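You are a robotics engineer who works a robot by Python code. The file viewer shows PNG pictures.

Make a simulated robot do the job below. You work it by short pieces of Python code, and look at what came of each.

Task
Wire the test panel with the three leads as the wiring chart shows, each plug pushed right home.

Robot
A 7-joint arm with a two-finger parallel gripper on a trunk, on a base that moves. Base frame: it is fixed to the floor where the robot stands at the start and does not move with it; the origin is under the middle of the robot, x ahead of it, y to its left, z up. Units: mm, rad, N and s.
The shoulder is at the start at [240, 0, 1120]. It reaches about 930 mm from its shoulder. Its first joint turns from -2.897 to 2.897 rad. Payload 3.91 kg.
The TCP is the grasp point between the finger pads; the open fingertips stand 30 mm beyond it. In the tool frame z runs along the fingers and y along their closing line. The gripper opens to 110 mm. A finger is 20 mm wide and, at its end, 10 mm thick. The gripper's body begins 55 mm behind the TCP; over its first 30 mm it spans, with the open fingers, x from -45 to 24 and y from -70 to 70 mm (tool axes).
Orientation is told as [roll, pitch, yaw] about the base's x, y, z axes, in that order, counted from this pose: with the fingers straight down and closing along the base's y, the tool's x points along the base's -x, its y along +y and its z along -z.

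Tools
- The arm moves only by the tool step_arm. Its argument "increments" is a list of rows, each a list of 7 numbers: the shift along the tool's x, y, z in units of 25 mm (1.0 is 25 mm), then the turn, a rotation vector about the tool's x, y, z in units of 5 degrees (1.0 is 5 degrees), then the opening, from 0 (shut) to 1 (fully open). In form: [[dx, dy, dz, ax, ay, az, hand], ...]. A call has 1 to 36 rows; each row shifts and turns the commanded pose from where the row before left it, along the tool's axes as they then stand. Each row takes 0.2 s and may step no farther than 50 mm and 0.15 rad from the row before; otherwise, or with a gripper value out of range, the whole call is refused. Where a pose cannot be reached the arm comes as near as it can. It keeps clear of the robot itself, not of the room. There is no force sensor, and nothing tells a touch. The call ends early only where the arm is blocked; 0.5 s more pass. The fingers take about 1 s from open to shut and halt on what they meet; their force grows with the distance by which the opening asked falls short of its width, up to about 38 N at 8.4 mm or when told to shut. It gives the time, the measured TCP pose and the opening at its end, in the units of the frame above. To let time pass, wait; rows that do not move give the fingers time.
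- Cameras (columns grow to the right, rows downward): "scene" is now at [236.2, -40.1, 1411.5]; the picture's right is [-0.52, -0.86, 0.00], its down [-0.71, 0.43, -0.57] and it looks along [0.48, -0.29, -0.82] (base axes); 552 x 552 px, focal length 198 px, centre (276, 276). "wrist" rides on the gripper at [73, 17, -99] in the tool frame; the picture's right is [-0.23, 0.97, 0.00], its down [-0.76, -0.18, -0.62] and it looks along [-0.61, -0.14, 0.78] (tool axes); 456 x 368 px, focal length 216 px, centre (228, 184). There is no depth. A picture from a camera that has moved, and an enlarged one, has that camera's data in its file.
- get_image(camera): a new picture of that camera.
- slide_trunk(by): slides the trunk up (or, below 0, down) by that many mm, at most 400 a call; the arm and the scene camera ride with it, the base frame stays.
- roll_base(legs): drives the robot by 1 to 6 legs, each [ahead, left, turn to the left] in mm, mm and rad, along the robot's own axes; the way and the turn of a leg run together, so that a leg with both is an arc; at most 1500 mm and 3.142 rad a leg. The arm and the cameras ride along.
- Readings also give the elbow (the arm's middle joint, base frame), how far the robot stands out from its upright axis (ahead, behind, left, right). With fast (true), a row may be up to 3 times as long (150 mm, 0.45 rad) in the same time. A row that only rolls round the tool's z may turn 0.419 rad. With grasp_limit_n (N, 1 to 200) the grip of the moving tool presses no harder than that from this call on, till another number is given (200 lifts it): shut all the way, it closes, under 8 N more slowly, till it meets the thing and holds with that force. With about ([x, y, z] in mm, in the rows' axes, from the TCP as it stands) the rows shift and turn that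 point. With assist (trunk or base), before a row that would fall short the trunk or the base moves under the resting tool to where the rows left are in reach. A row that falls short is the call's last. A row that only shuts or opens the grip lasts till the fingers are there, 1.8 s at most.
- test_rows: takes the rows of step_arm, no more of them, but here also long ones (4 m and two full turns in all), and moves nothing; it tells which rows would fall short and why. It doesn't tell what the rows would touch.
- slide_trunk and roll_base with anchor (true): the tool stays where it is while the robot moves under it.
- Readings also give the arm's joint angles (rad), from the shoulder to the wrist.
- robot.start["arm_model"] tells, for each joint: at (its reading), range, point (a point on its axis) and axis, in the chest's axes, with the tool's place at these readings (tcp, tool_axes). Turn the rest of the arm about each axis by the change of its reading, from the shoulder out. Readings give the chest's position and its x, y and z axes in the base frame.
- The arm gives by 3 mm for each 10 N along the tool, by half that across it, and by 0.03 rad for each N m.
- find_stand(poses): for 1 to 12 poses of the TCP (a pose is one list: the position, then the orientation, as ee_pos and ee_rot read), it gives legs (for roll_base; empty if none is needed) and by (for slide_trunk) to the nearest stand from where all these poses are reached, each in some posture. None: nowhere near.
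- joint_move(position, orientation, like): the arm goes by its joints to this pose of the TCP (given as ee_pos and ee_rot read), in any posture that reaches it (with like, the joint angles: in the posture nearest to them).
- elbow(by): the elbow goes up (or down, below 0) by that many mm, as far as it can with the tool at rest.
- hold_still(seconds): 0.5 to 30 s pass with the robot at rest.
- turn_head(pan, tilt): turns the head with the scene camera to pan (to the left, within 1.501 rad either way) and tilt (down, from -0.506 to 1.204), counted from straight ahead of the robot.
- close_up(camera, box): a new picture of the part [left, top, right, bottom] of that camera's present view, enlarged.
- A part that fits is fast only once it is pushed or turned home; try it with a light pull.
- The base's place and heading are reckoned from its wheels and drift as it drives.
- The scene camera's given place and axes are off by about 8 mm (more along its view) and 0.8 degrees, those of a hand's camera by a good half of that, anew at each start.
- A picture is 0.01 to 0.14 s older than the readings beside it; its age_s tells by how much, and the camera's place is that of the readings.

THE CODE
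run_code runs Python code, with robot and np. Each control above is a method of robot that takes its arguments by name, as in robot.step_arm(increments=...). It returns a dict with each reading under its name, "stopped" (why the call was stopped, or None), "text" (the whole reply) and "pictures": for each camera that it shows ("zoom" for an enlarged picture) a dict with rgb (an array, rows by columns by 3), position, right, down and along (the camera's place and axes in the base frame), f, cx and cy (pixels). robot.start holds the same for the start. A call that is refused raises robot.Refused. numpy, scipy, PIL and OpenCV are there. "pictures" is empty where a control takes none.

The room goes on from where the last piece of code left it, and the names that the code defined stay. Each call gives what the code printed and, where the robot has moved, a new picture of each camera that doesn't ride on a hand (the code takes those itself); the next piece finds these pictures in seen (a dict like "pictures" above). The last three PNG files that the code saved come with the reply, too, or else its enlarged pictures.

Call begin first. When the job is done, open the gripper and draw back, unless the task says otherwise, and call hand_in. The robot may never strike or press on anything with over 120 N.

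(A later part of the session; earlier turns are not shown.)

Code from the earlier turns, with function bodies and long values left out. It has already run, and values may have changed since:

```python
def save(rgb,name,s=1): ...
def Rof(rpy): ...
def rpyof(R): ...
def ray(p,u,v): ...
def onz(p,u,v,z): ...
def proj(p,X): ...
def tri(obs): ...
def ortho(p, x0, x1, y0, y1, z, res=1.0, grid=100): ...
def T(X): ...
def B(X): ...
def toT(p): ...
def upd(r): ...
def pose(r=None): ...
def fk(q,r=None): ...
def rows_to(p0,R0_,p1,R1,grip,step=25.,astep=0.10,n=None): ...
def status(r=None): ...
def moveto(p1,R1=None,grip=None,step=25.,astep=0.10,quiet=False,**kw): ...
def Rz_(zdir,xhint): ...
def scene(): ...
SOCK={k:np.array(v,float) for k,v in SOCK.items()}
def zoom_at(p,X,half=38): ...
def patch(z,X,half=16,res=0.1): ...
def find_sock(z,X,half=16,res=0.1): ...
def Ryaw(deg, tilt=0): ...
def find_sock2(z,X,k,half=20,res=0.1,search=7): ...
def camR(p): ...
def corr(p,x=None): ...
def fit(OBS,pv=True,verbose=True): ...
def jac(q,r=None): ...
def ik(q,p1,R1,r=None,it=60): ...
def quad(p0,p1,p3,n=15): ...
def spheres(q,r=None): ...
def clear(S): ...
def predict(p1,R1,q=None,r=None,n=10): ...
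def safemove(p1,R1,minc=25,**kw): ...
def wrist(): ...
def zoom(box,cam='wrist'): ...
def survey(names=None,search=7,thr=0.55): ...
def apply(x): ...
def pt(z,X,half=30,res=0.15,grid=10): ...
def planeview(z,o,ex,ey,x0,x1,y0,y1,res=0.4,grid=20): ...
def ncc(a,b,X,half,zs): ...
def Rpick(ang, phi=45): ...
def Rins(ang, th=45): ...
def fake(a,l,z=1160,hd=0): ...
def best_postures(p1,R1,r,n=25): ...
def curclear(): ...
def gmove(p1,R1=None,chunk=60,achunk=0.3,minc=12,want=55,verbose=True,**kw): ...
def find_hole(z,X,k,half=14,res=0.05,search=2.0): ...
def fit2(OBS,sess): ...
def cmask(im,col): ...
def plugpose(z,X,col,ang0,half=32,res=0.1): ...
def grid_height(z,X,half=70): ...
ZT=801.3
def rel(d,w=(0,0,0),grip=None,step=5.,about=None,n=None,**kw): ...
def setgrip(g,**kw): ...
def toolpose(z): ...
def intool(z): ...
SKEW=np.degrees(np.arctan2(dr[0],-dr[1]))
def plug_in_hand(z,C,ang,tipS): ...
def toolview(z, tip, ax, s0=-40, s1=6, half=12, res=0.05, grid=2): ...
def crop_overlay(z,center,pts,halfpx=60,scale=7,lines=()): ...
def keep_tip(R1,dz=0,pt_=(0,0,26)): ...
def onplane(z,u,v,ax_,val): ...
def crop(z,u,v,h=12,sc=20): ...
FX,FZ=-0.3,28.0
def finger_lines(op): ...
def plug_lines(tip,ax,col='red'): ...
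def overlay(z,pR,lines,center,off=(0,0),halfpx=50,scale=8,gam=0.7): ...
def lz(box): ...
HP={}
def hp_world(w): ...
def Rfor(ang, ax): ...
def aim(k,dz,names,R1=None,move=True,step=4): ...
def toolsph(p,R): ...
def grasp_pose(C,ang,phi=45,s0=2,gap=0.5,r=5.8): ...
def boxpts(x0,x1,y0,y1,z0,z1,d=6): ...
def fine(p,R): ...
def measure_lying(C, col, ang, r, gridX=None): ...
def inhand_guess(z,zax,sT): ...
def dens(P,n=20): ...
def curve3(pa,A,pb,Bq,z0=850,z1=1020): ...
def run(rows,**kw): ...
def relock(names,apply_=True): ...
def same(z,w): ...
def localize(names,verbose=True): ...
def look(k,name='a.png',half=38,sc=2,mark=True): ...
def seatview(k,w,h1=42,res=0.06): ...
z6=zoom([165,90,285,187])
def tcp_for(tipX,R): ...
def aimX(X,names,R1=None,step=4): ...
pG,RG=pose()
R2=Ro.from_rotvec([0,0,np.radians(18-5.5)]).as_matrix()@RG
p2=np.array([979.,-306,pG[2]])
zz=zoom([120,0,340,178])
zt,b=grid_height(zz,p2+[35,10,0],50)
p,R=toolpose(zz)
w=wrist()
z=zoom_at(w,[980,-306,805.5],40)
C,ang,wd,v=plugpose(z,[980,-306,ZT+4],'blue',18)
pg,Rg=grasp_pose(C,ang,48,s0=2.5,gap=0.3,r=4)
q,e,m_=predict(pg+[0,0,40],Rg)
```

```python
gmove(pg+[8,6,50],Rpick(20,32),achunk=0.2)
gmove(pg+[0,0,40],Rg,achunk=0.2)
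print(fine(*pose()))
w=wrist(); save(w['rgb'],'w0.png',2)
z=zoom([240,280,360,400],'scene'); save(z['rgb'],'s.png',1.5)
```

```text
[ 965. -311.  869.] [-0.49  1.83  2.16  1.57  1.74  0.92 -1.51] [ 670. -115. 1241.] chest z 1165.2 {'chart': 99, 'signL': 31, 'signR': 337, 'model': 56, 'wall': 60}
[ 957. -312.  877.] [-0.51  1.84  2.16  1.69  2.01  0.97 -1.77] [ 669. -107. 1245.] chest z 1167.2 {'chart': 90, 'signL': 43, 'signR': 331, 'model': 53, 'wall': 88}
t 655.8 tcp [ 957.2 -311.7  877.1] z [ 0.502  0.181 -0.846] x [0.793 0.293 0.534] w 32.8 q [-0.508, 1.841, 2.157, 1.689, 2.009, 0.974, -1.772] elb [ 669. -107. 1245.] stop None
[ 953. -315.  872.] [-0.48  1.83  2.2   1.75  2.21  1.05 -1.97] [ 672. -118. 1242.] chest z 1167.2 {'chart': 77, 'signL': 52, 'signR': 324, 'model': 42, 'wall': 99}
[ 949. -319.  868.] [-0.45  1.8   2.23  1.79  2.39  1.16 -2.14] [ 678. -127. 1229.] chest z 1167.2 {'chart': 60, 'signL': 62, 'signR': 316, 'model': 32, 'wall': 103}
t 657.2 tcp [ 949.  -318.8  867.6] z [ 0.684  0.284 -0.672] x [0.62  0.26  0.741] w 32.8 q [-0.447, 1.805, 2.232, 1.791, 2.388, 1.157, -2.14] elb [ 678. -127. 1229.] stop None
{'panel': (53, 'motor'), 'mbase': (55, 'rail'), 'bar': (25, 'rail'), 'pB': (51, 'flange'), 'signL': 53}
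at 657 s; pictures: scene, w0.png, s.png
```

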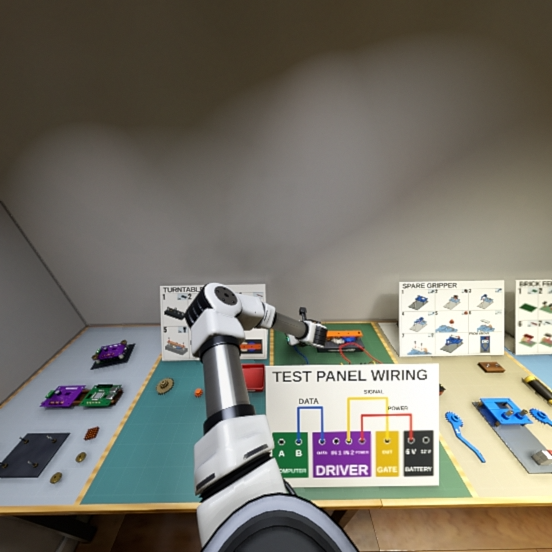

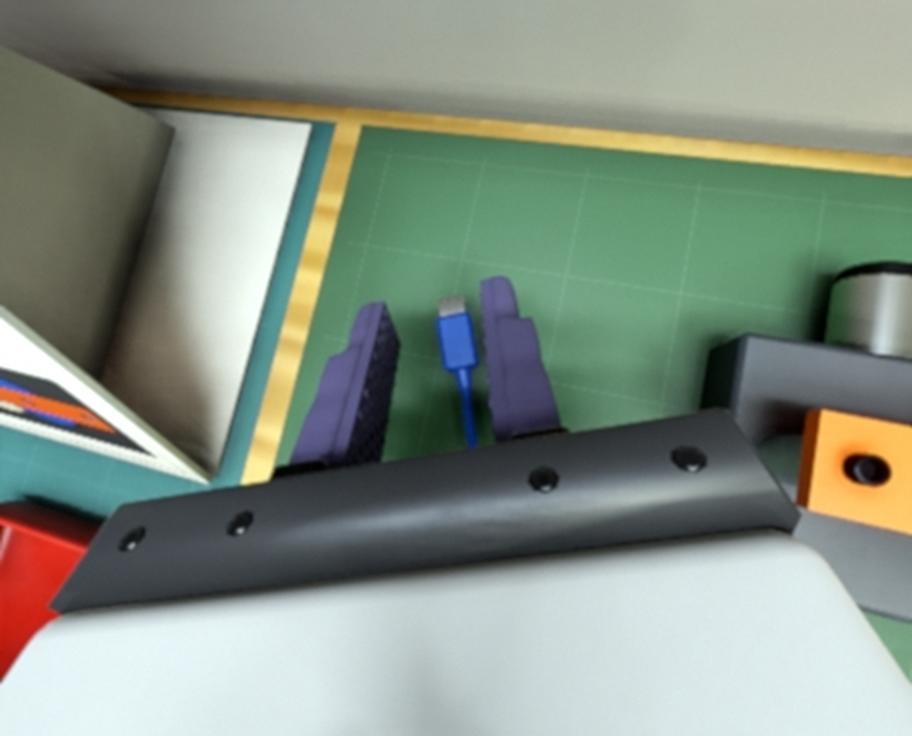

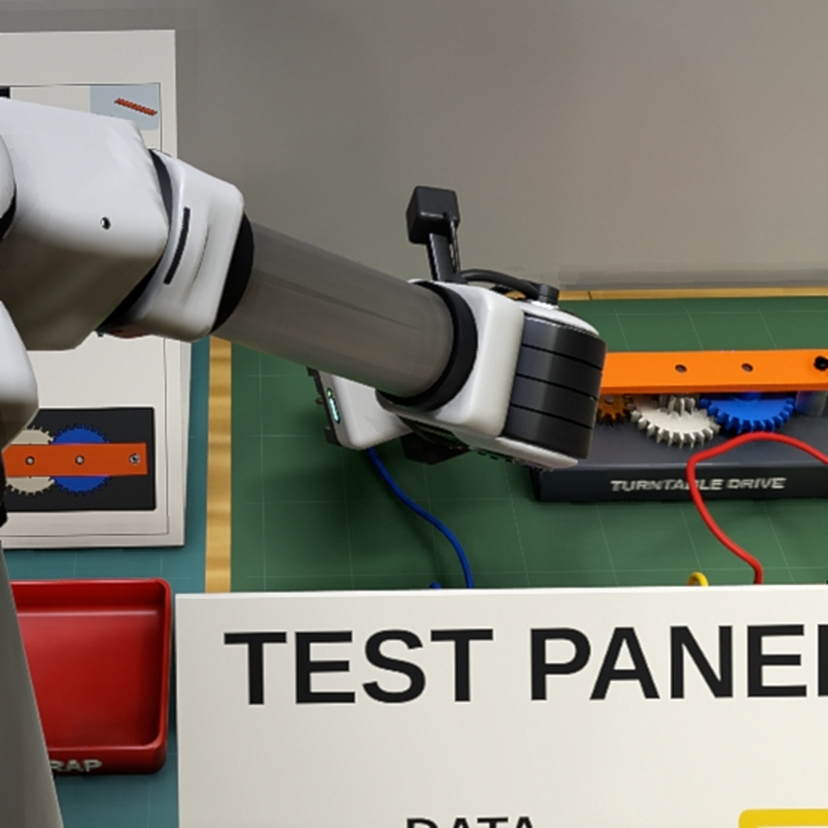

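```python
gmove(pg+[0,0,20],Rg,step=8)
gmove(pg+[0,0,7],Rg,step=6)
m=measure_lying(C,'blue',ang,4,gridX=C+[35,10,0])
w=wrist(); save(w['rgb'],'w.png',2); save(m['view'],'v.png'); print(fine(*pose()))
```

```text
elbow raised None [ 682. -149. 1258.]
[ 949. -318.  848.] [-0.42  1.8   2.28  1.77  2.4   1.14 -2.17] [ 681. -134. 1222.] chest z 1163.2 {'chart': 53, 'signL': 58, 'signR': 315, 'model': 25, 'wall': 103}
t 659.1 tcp [ 948.7 -318.4  848.4] z [ 0.685  0.286 -0.67 ] x [0.618 0.258 0.743] w 32.8 q [-0.419, 1.799, 2.276, 1.772, 2.398, 1.138, -2.175] elb [ 681. -134. 1222.] stop None
  elbow raised None [ 685. -167. 1257.]
[ 949. -316.  834.] [-0.36  1.82  2.36  1.75  2.4   1.09 -2.25] [ 687. -148. 1226.] chest z 1161.9 {'chart': 54, 'signL': 53, 'signR': 317, 'model': 25, 'wall': 102}
t 661.0 tcp [ 948.9 -316.3  833.6] z [ 0.686  0.286 -0.669] x [0.617 0.258 0.743] w 32.8 q [-0.365, 1.82, 2.361, 1.754, 2.395, 1.087, -2.246] elb [ 687. -148. 1226.] stop None
table 801.46 (np.float64(50.049999999999905), np.float64(0.7500000000000001)) C [ 966.54 -310.21  805.46] ang 22.1 wd 16.24 corner gap 5.61 s0 1.86 side 0.74 yaw err 0.53
{'panel': (30, 'motor'), 'mbase': (27, 'rail'), 'bar': (26, 'rail'), 'table': (35, 'motor'), 'pB': (26, 'flange'), 'signL': 46}
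at 661 s; pictures: scene, w.png, v.png
```

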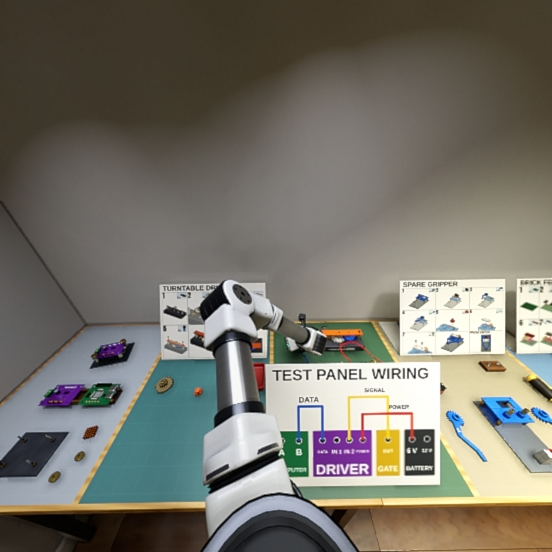

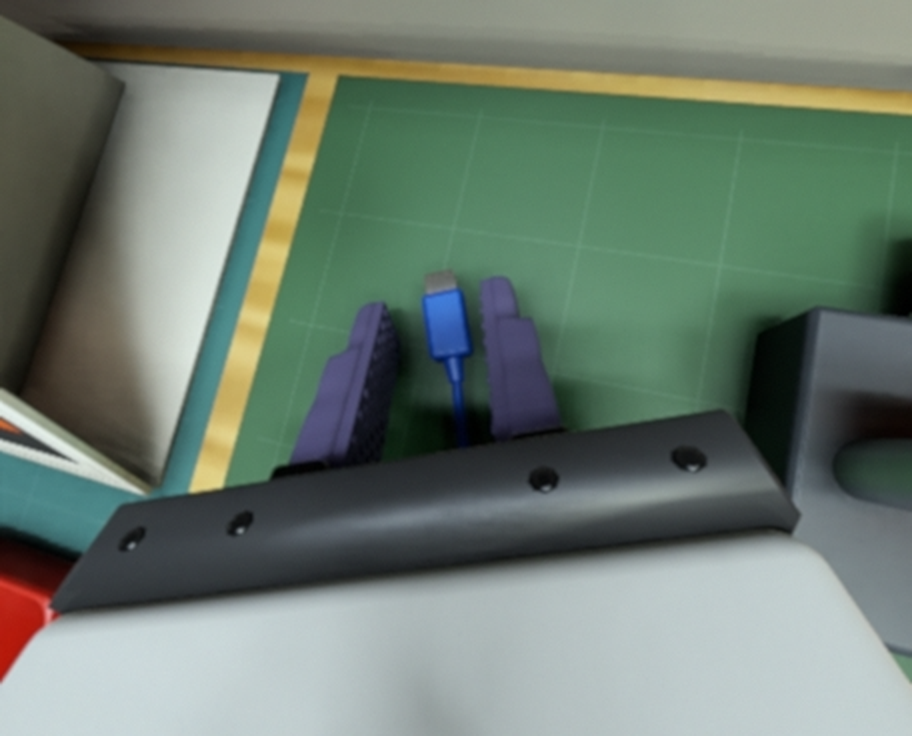

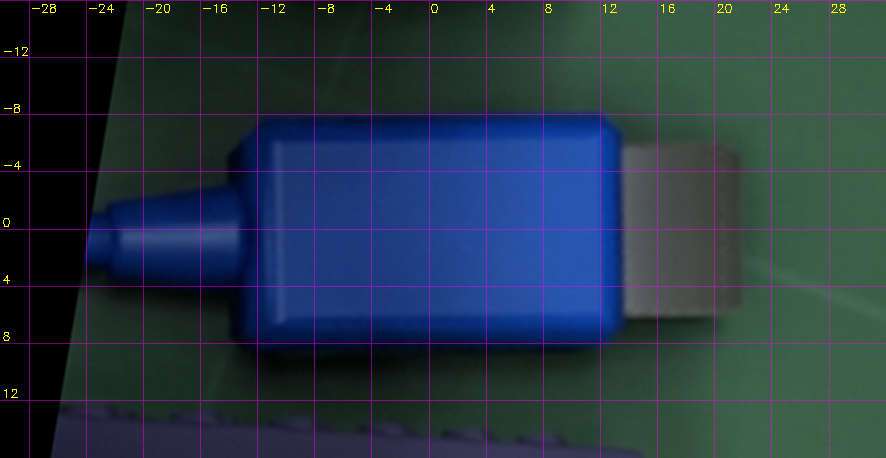

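```python
HP1=dict(HP); z6_1=z6
rel(-m['N']*m['side']+m['D']*(2.5-m['s0'])+[0,0,0.3-m['gap']],step=3)
m=measure_lying(m['C'],'blue',m['ang'],4,gridX=C+[35,10,0])
setgrip(0); status()
zz=zoom([120,0,340,178]); zt,b=grid_height(zz,C+[35,10,0],60); z5=same(zoom([165,90,285,187]),zz); tip,ax=inhand_guess(z5,zt+4,19.5)
print(zt,tip,ax)
save(toolview(z5,tip,ax),'v.png'); save(toolview(z6_1,HP1['tip'],HP1['ax']),'v1.png'); save(np.hstack([z6_1['rgb'],z5['rgb']]),'c.png',1.5)
```

```text
table 802.24 (np.float64(50.29999999999989), np.float64(0.8999999999999999)) C [ 966.01 -310.71  806.24] ang 21.95 wd 16.19 corner gap 0.46 s0 2.47 side -0.99 yaw err 0.88
t 662.6 tcp [ 949.  -316.7  827.7] z [ 0.687  0.288 -0.667] x [0.615 0.258 0.745] w 14.8 q [-0.403, 1.765, 2.304, 1.744, 2.429, 1.129, -2.197] elb [ 685. -135. 1208.] stop None
801.1436966234224 [10.016 -0.024 44.949] [ 0.668 -0.002  0.744]
at 663 s; pictures: scene, v.png, v1.png, c.png
```

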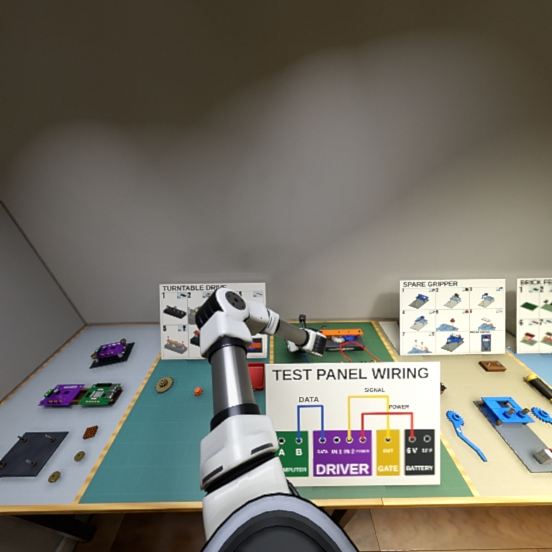

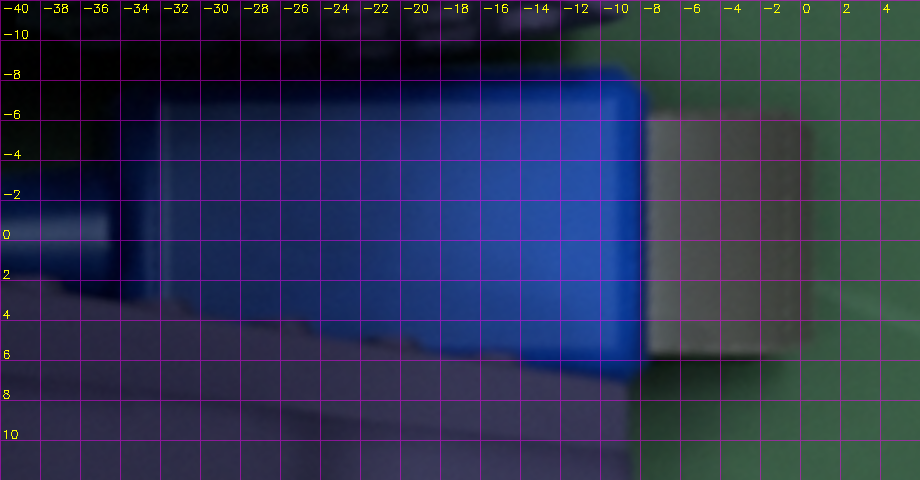

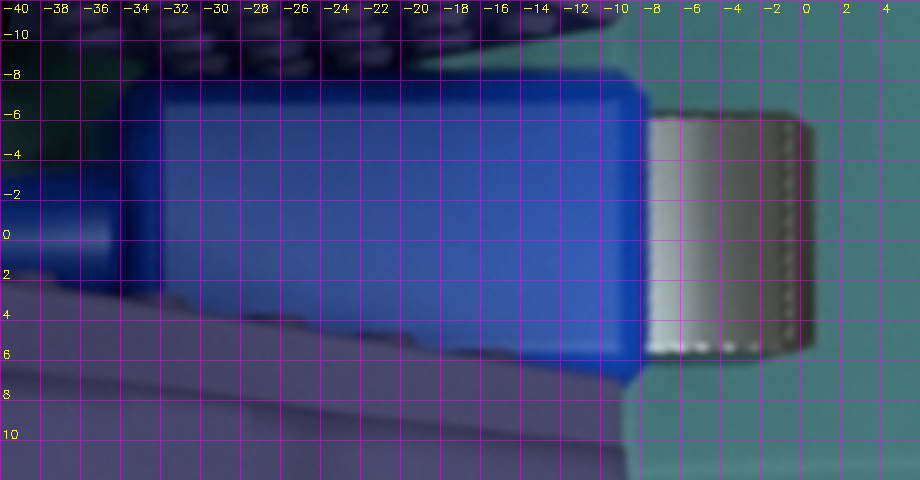

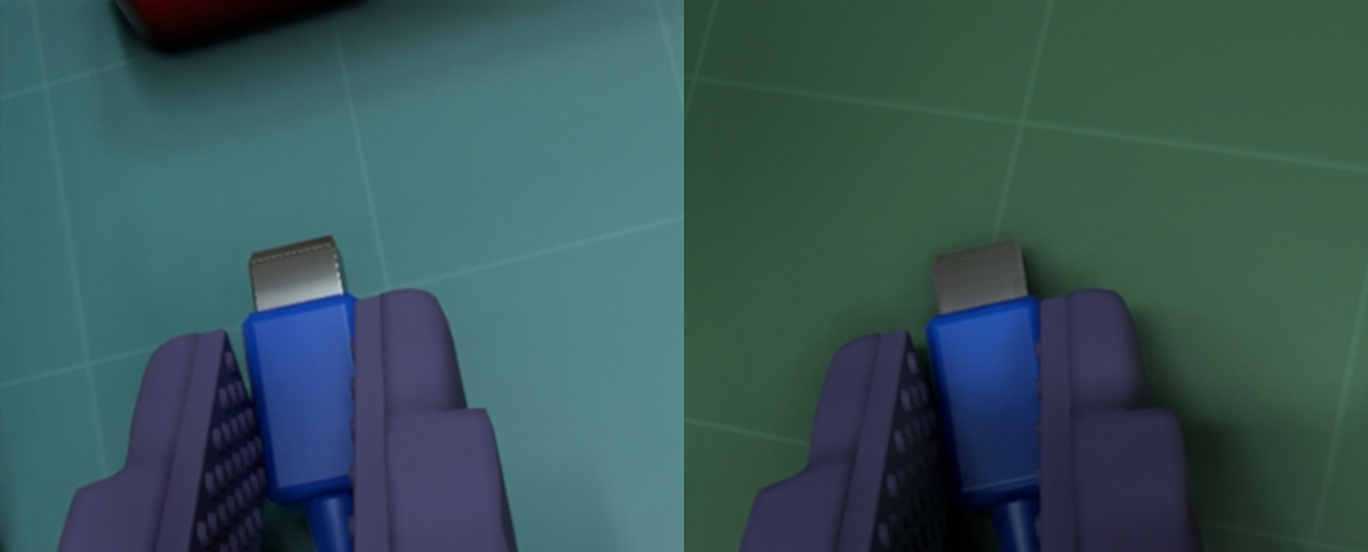

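```python
ax=np.array([ax[0],0,ax[2]]); ax/=np.linalg.norm(ax)
HP['tip']=tip-0.1*ax+[0,0.02,0]; HP['ax']=ax; z6=z5
p,R=pose()
gmove(p+[-3,3,45],R,step=10)
z=zoom([165,90,285,187]); 
gmove([905,-325,930],Rpick(12,25),step=15)
gmove([860,-350,985],Rpick(1,0),step=15)
w=wrist(); save(w['rgb'],'w.png',2)
z2=zoom([165,90,285,187]); save(np.hstack([z6['rgb'],z['rgb'],z2['rgb']]),'c.png',1)
z=zoom([240,260,360,380],'scene'); save(z['rgb'],'s.png',1.5)
```

```text
[ 946. -314.  873.] [-0.48  1.82  2.2   1.82  2.38  1.18 -2.12] [ 674. -117. 1228.] chest z 1158.1 {'chart': 60, 'signL': 61, 'signR': 321, 'model': 40, 'wall': 104}
t 664.1 tcp [ 945.6 -313.5  872.9] z [ 0.687  0.288 -0.667] x [0.615 0.258 0.745] w 14.8 q [-0.478, 1.824, 2.199, 1.82, 2.379, 1.175, -2.115] elb [ 674. -117. 1228.] stop None
[ 925. -319.  901.] [-0.58  1.87  2.07  1.87  2.14  1.09 -1.84] [ 653.  -88. 1245.] chest z 1160.1 {'chart': 73, 'signL': 74, 'signR': 326, 'model': 75, 'wall': 127}
[ 905. -327.  930.] [-0.65  1.92  1.97  1.86  1.81  1.04 -1.52] [ 634.  -71. 1268.] chest z 1160.1 {'chart': 100, 'signL': 88, 'signR': 332, 'model': 92, 'wall': 124}
t 666.4 tcp [ 904.6 -326.6  929.9] z [ 0.411  0.088 -0.907] x [0.888 0.186 0.421] w 14.8 q [-0.651, 1.918, 1.967, 1.862, 1.806, 1.04, -1.524] elb [ 634.  -71. 1268.] stop None
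[ 883. -337.  959.] [-0.66  1.92  1.87  1.8   1.49  1.14 -1.22] [ 632.  -72. 1273.] chest z 1160.1 {'chart': 128, 'signL': 107, 'signR': 330, 'model': 102, 'wall': 119}
[ 860. -350.  985.] [-0.64  1.91  1.79  1.71  1.26  1.31 -1.01] [ 638.  -76. 1268.] chest z 1160.2 {'chart': 144, 'signL': 127, 'signR': 326, 'model': 122, 'wall': 118}
t 668.8 tcp [ 859.7 -350.3  984.7] z [ 0.001  0.001 -1.   ] x [1.    0.016 0.001] w 14.8 q [-0.644, 1.908, 1.794, 1.714, 1.26, 1.312, -1.007] elb [ 638.  -76. 1268.] stop None
at 669 s; pictures: scene, w.png, c.png, s.png
```

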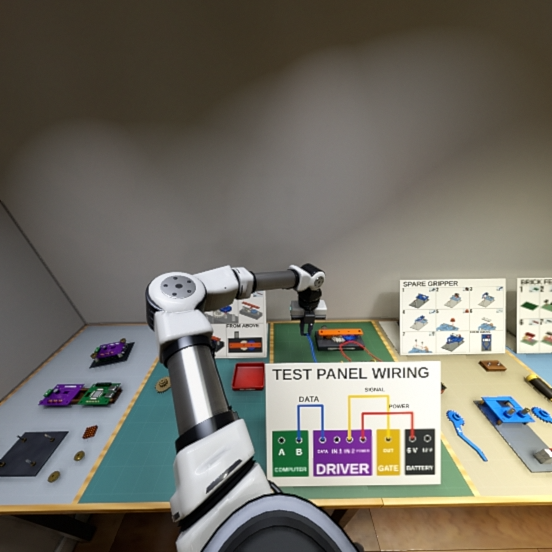

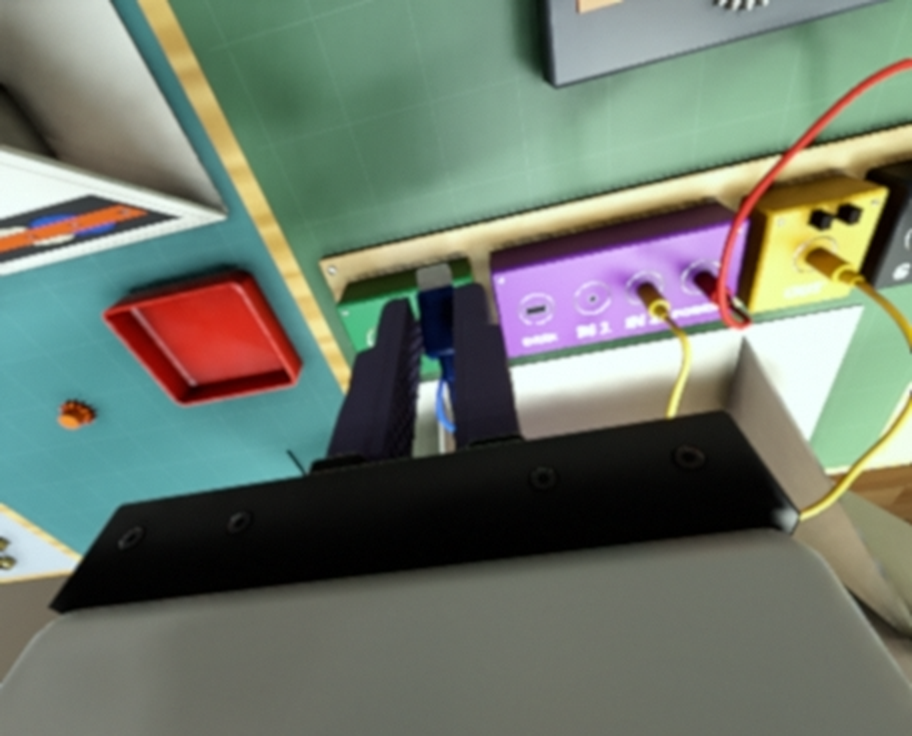

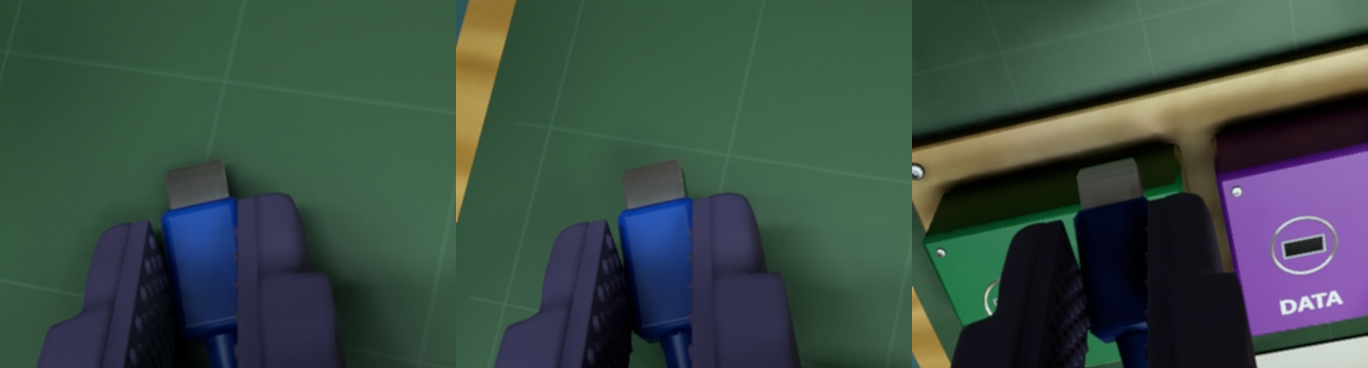

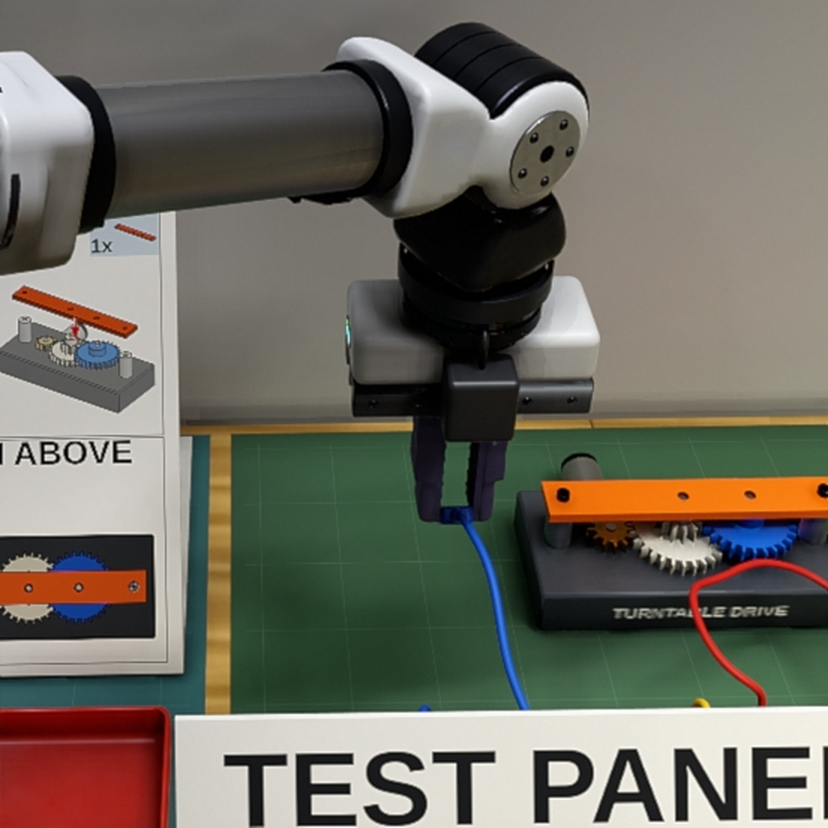

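```python
RI=Rfor(SKEW,HP['ax'])
for dz in (70,25,0,-9.4): print(dz,fine(tcp_for(SOCK['DATA']+[0,0,dz],RI),RI))
gmove([835,-375,980],Rins(0.8,20),step=15)
gmove(tcp_for(SOCK['DATA']+[0,0,70],RI),RI,step=15)
w=wrist(); save(w['rgb'],'w.png',2)
z=zoom([240,260,380,400],'scene'); save(z['rgb'],'s.png',1.5)
print(SKEW)
```

```text
70 {}
25 {'bar': (45, 'cam')}
0 {'bar': (20, 'cam'), 'pB': (58, 'rail'), 'pIN2': (58, 'rail')}
-9.4 {'mbase': (55, 'cam'), 'bar': (10, 'cam'), 'pB': (51, 'rail'), 'pIN2': (51, 'rail')}
[ 848. -363.  982.] [-0.58  1.87  1.8   1.61  1.13  1.44 -0.95] [ 656.  -96. 1257.] chest z 1160.2 {'chart': 135, 'signL': 132, 'signR': 314, 'model': 124, 'wall': 112}
[ 836. -375.  979.] [-0.52  1.82  1.81  1.51  1.02  1.57 -0.92] [ 667. -112. 1242.] chest z 1160.2 {'chart': 123, 'signL': 139, 'signR': 303, 'model': 130, 'wall': 110}
t 670.7 tcp [ 835.5 -375.3  979.3] z [-0.343 -0.005 -0.939] x [ 0.939  0.013 -0.343] w 14.8 q [-0.518, 1.819, 1.806, 1.51, 1.021, 1.567, -0.916] elb [ 667. -112. 1242.] stop None
[ 822. -385.  968.] [-0.46  1.75  1.83  1.4   0.92  1.69 -0.89] [ 681. -129. 1213.] chest z 1160.2 {'chart': 93, 'signL': 141, 'signR': 291, 'model': 132, 'wall': 97}
[ 808. -394.  958.] [-0.39  1.68  1.85  1.3   0.83  1.81 -0.88] [ 689. -146. 1190.] chest z 1160.1 {'chart': 63, 'signL': 127, 'signR': 281, 'model': 95, 'wall': 79}
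t 672.2 tcp [ 807.9 -393.7  958.2] z [-0.666 -0.004 -0.746] x [ 0.746  0.012 -0.666] w 14.7 q [-0.393, 1.684, 1.854, 1.297, 0.827, 1.812, -0.881] elb [ 689. -146. 1190.] stop None
0.8039188768789688
at 672 s; pictures: scene, w.png, s.png
```

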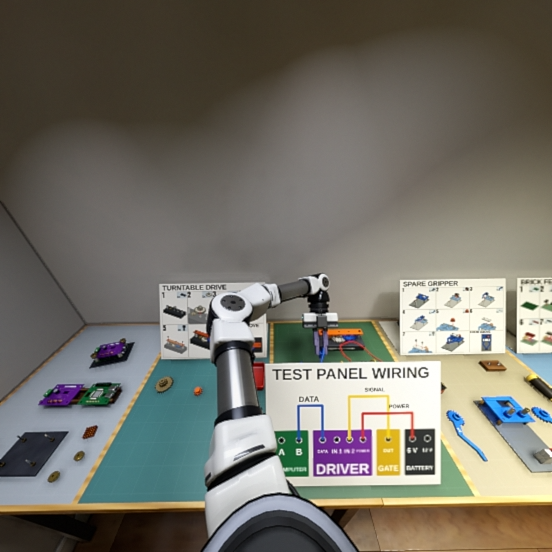

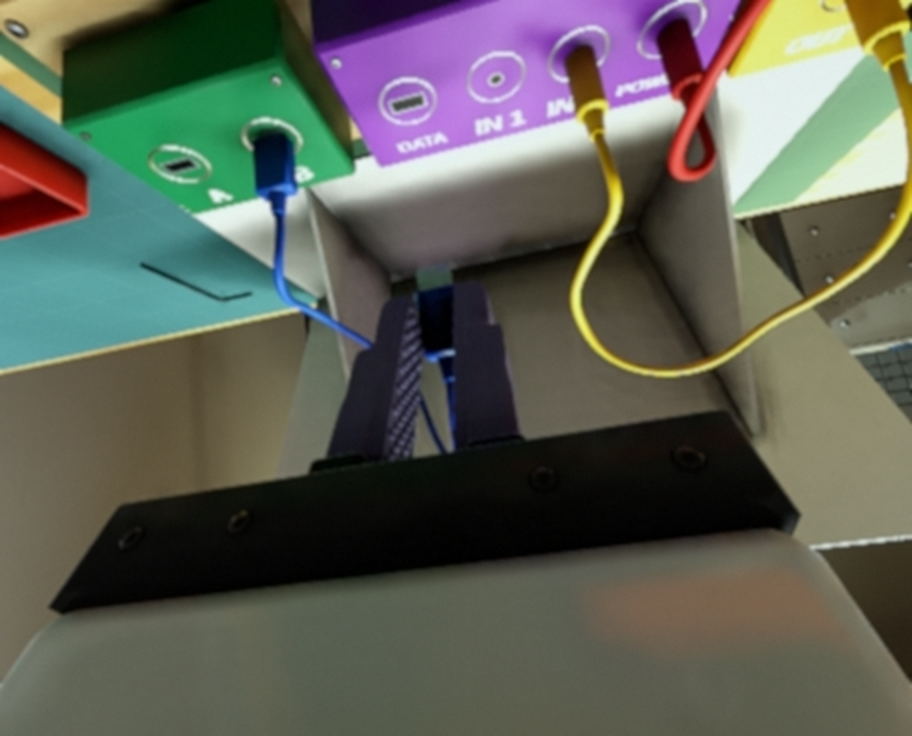

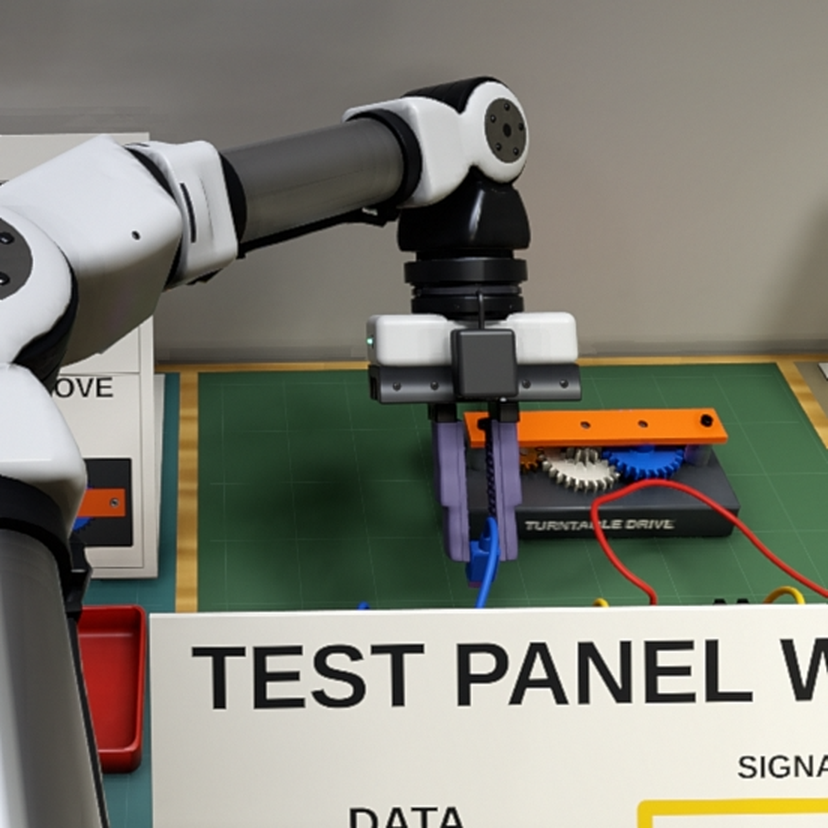

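```python
NM=['A','DATA','IN1']
gmove(tcp_for(SOCK['DATA']+[0,0,40],RI),RI,step=10)
gmove(tcp_for(SOCK['DATA']+[0,0,15],RI),RI,step=8)
aim('DATA',6,NM,RI)
aim('DATA',3,NM)
aim('DATA',2,NM,move=False); look('DATA','a.png',half=25)
w=wrist(); save(w['rgb'],'w.png',2); print(fine(*pose()),curclear())
z2=zoom([165,90,285,187]); save(np.hstack([z6['rgb'],z2['rgb']]),'c.png',1.5)
```

```text
elbow raised None [ 690. -162. 1224.]
[ 807. -396.  928.] [-0.34  1.74  2.03  1.28  0.73  1.7  -0.79] [ 691. -163. 1204.] chest z 1158.2 {'chart': 68, 'signL': 122, 'signR': 274, 'model': 65, 'wall': 79}
t 674.3 tcp [ 807.4 -395.7  928.2] z [-0.666 -0.004 -0.746] x [ 0.746  0.012 -0.666] w 14.7 q [-0.342, 1.74, 2.026, 1.281, 0.73, 1.705, -0.787] elb [ 691. -163. 1204.] stop None
  elbow raised None [ 691. -176. 1227.]
[ 808. -394.  902.] [-0.29  1.76  2.15  1.25  0.66  1.63 -0.71] [ 694. -178. 1206.] chest z 1159.5 {'chart': 67, 'signL': 116, 'signR': 272, 'model': 39, 'wall': 78}
t 676.3 tcp [ 807.5 -393.7  901.7] z [-0.669 -0.01  -0.743] x [ 0.743  0.009 -0.669] w 14.7 q [-0.293, 1.758, 2.155, 1.255, 0.656, 1.634, -0.71] elb [ 694. -178. 1206.] stop None
loc [('A', 0.69), ('DATA', 0.61), ('IN1', 0.91)] [-1.38  1.2   2.24 -0.29  1.03  0.94] res [ 0.01 -0.01 -0.04  0.02  0.03 -0.01]
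tip-socket [-3.07 -0.38 15.03] axis [-0.002 -0.003 -1.   ] turn [ 0.003 -0.002 -0.001]
loc [('A', 0.68), ('IN1', 0.92)] [ 0.6   1.2   1.61 -0.47  0.13  1.67] res [ 0.   -0.01  0.    0.01]
tip-socket [-0.9  -0.43  5.59] axis [-0.003 -0.004 -1.   ] turn [0. 0. 0.]
loc [('A', 0.62), ('IN1', 0.88)] [-0.12  0.01  0.65  0.17 -0.57  2.91] res [-0.   -0.01  0.    0.01]
tip-socket [0.65 0.2  3.41] axis [-0.001 -0.003 -1.   ] turn [0. 0. 0.]
{'bar': (21, 'cam')} {'chart': 58, 'signL': 110, 'signR': 271, 'model': 26, 'wall': 76}
at 678 s; pictures: scene, a.png, w.png, c.png
```

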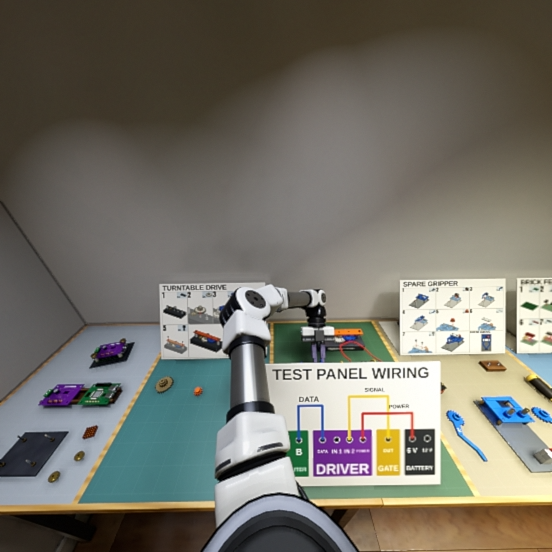

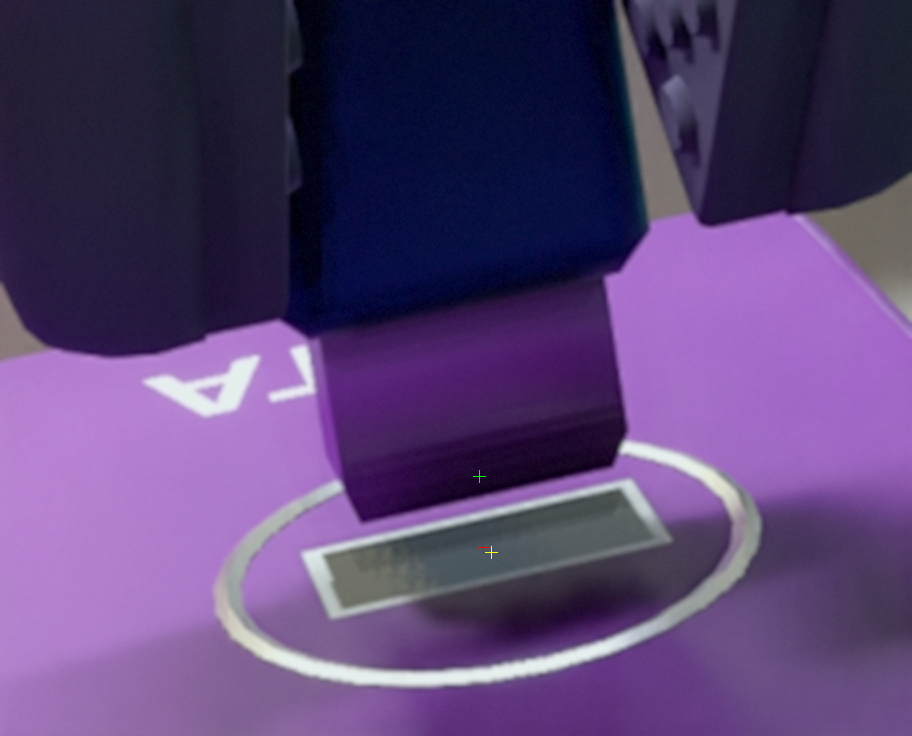

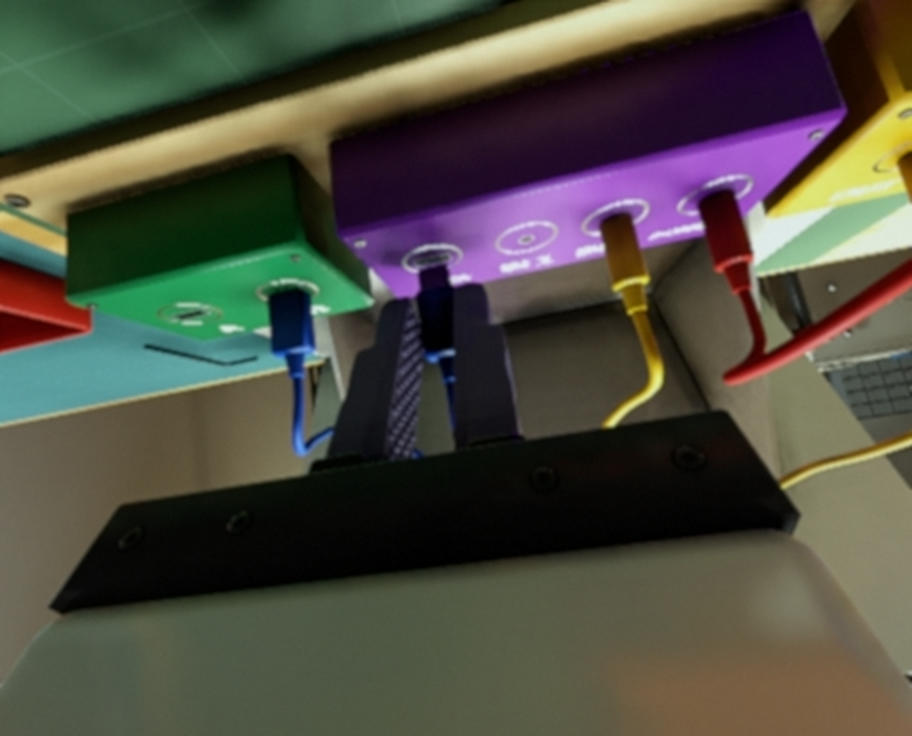

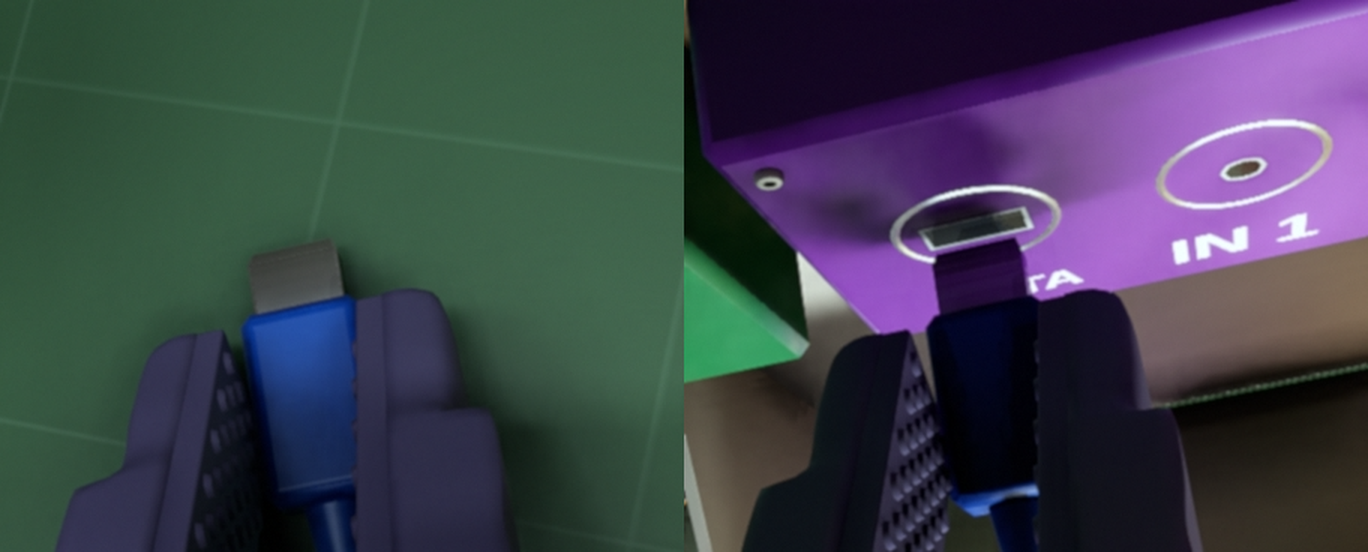

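```python
rel([-0.55,-0.15,-1.7],step=2)
aim('DATA',2,NM,move=False); look('DATA','a.png',half=25)
```

```text
loc [('A', 0.62), ('IN1', 0.88)] [-1.42  0.4   2.43 -0.21 -0.47  0.88] res [ 0.   -0.   -0.    0.01]
tip-socket [0.17 0.6  2.21] axis [-0.002 -0.002 -1.   ] turn [0. 0. 0.]
at 678 s; pictures: scene, a.png
```

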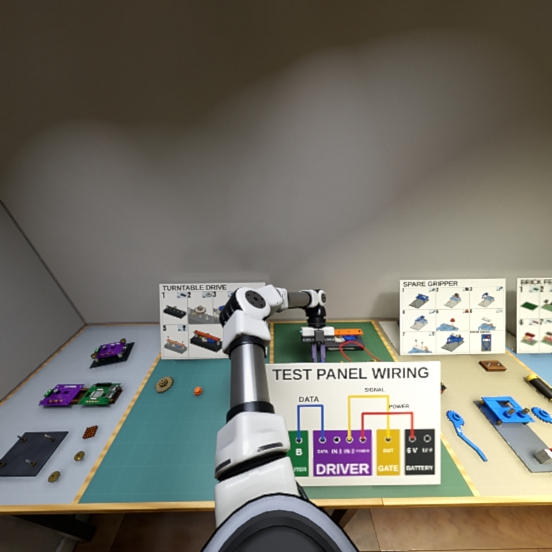

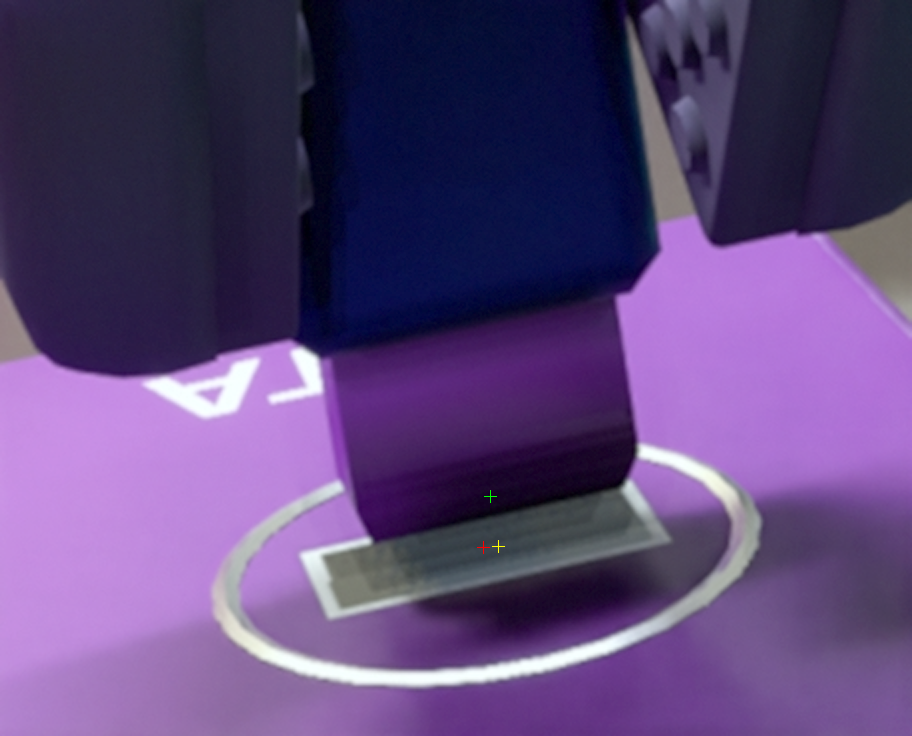

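```python
rel([-0.15,-0.5,-1.0],step=2)
aim('DATA',2,NM,move=False); look('DATA','a.png',half=25)
```

```text
loc [('A', 0.62), ('IN1', 0.88)] [-1.14  0.42  1.61 -0.15 -0.6   1.44] res [ 0.   -0.01 -0.    0.01]
tip-socket [0.37 0.11 1.21] axis [-0.003 -0.003 -1.   ] turn [0. 0. 0.]
at 678 s; pictures: scene, a.png
```

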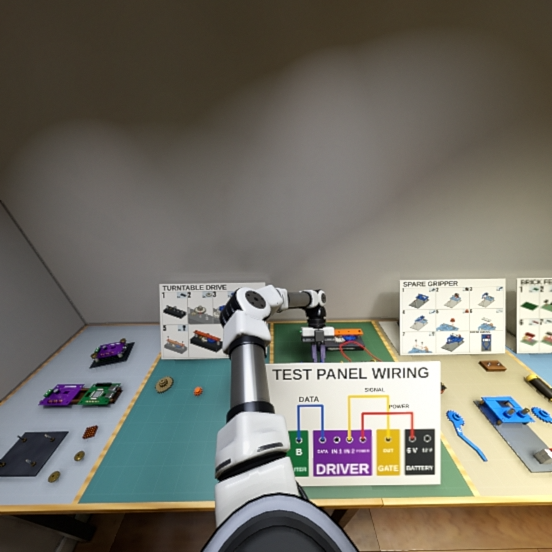

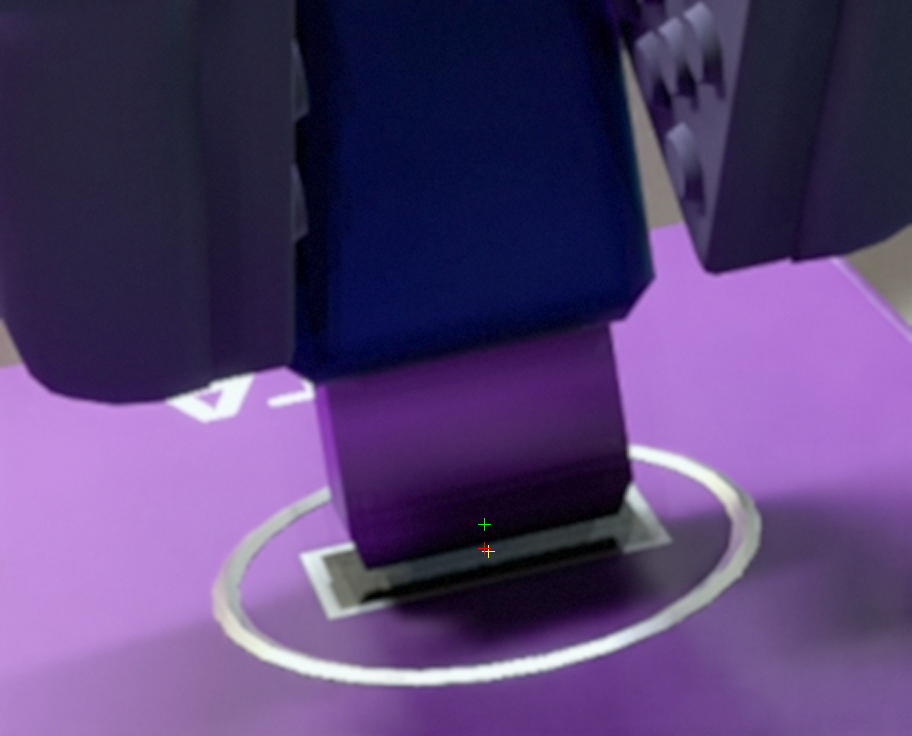

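```python
rel([-0.4,-0.1,-2.3],step=1.2)
aim('DATA',2,NM,move=False); look('DATA','a0.png',half=25)
rel([0,0,-2],step=1.5)
aim('DATA',2,NM,move=False); look('DATA','a1.png',half=25)
```

```text
loc [('A', 0.61), ('IN1', 0.86)] [ 0.68 -0.31  1.22  0.11  0.6   0.3 ] res [ 0. -0. -0.  0.]
tip-socket [-0.45 -0.61 -0.87] axis [-0.002  0.005 -1.   ] turn [0. 0. 0.]
loc [('A', 0.61), ('IN1', 0.87)] [-0.38  0.15  1.49 -0.15  0.18 -0.15] res [ 0.  0. -0.  0.]
tip-socket [-0.7  -0.49 -1.98] axis [-0.004  0.006 -1.   ] turn [0. 0. 0.]
at 680 s; pictures: scene, a0.png, a1.png
```

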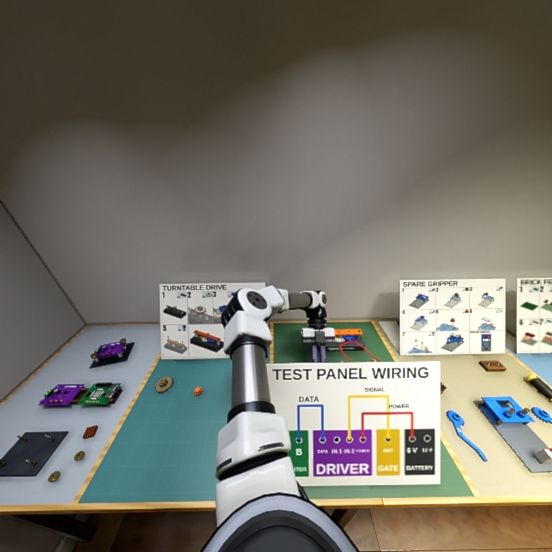

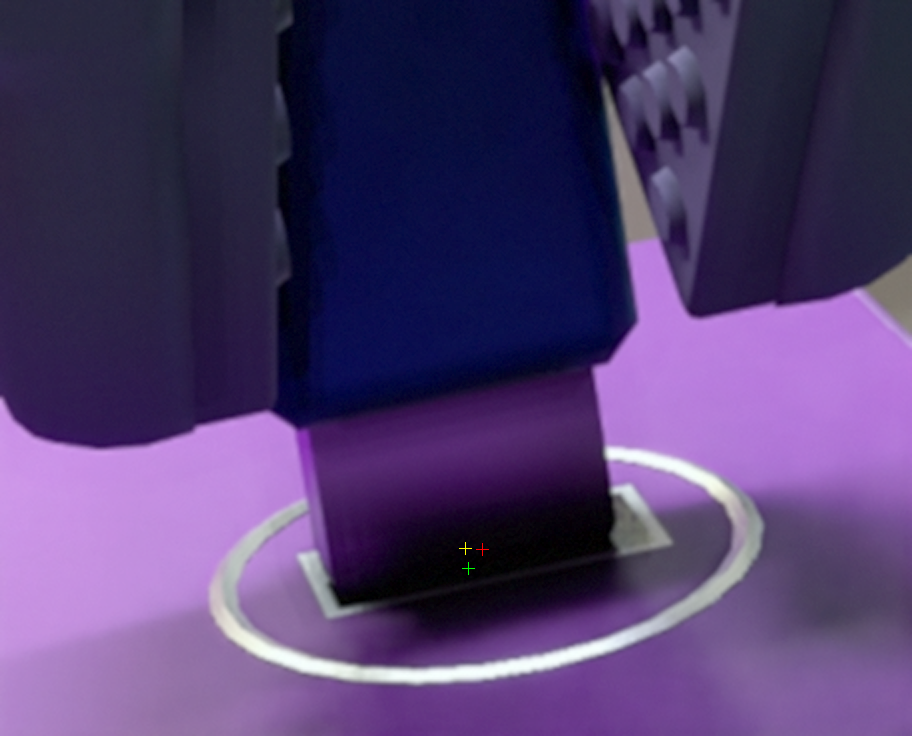

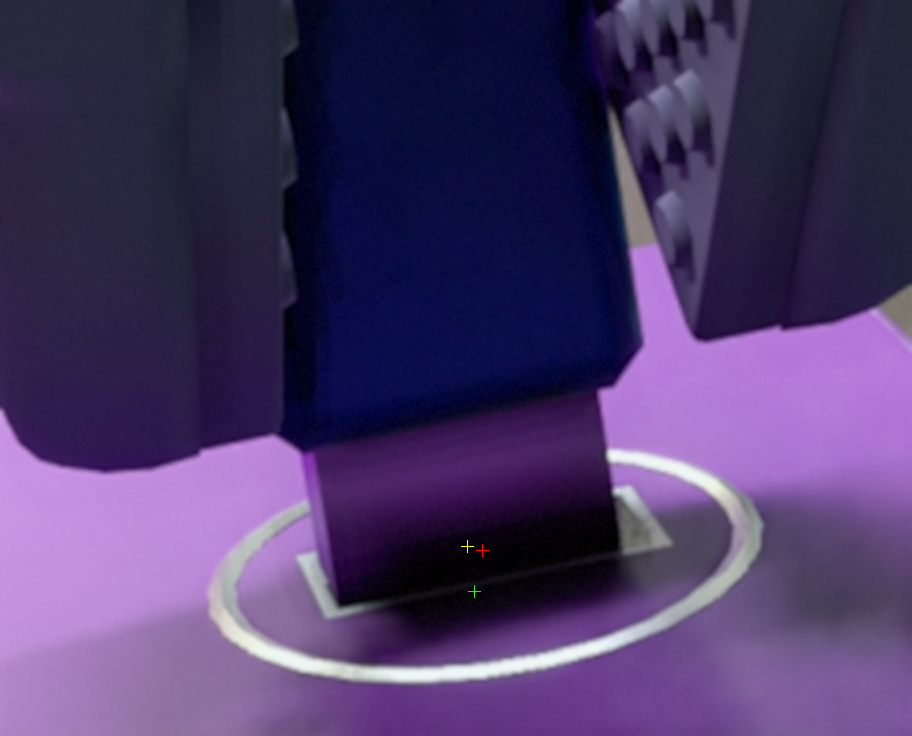

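```python
for i in range(3):
    rel([0.15,0.15,-3],step=1.5)
    aim('DATA',2,NM,move=False); look('DATA','a%d.png'%i,half=25); status(); print(fine(*pose()))
```

```text
loc [('A', 0.64), ('IN1', 0.91)] [ 0.73  0.98  0.79 -0.29  0.1   1.83] res [-0.   -0.01  0.    0.01]
tip-socket [-0.88 -0.24 -3.28] axis [-0.008  0.006 -1.   ] turn [0. 0. 0.]
t 680.5 tcp [ 809.1 -393.7  883.7] z [-0.672 -0.003 -0.74 ] x [ 0.74   0.014 -0.672] w 14.9 q [-0.272, 1.719, 2.171, 1.215, 0.675, 1.634, -0.698] elb [ 697. -184. 1190.] stop None
{'mbase': (59, 'cam'), 'bar': (14, 'cam'), 'pB': (56, 'rail'), 'pIN2': (55, 'rail')}
loc [('A', 0.61), ('IN1', 0.88)] [ 0.55  0.35  1.82 -0.11  0.38  1.19] res [ 0.   -0.   -0.    0.01]
tip-socket [-0.54 -0.22 -4.68] axis [-0.011  0.007 -1.   ] turn [0. 0. 0.]
t 681.2 tcp [ 809.7 -394.1  883.2] z [-0.677 -0.003 -0.736] x [ 0.736  0.014 -0.677] w 14.9 q [-0.269, 1.714, 2.173, 1.204, 0.675, 1.639, -0.696] elb [ 699. -187. 1191.] stop None
{'mbase': (58, 'cam'), 'bar': (13, 'cam'), 'pB': (56, 'rail'), 'pIN2': (55, 'rail')}
loc [('A', 0.59), ('IN1', 0.87)] [-0.35  0.47  1.73 -0.32  0.29 -0.57] res [ 0.  0. -0. -0.]
tip-socket [-0.66 -0.18 -8.63] axis [-0.012  0.005 -1.   ] turn [0. 0. 0.]
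t 682.1 tcp [ 810.6 -394.5  878.6] z [-0.678 -0.005 -0.735] x [ 0.735  0.012 -0.678] w 14.9 q [-0.267, 1.705, 2.176, 1.199, 0.677, 1.637, -0.691] elb [ 699. -186. 1186.] stop None
{'mbase': (53, 'cam'), 'bar': (8, 'cam'), 'pB': (53, 'rail'), 'pIN2': (53, 'rail')}
at 682 s; pictures: scene, a0.png, a1.png, a2.png
```

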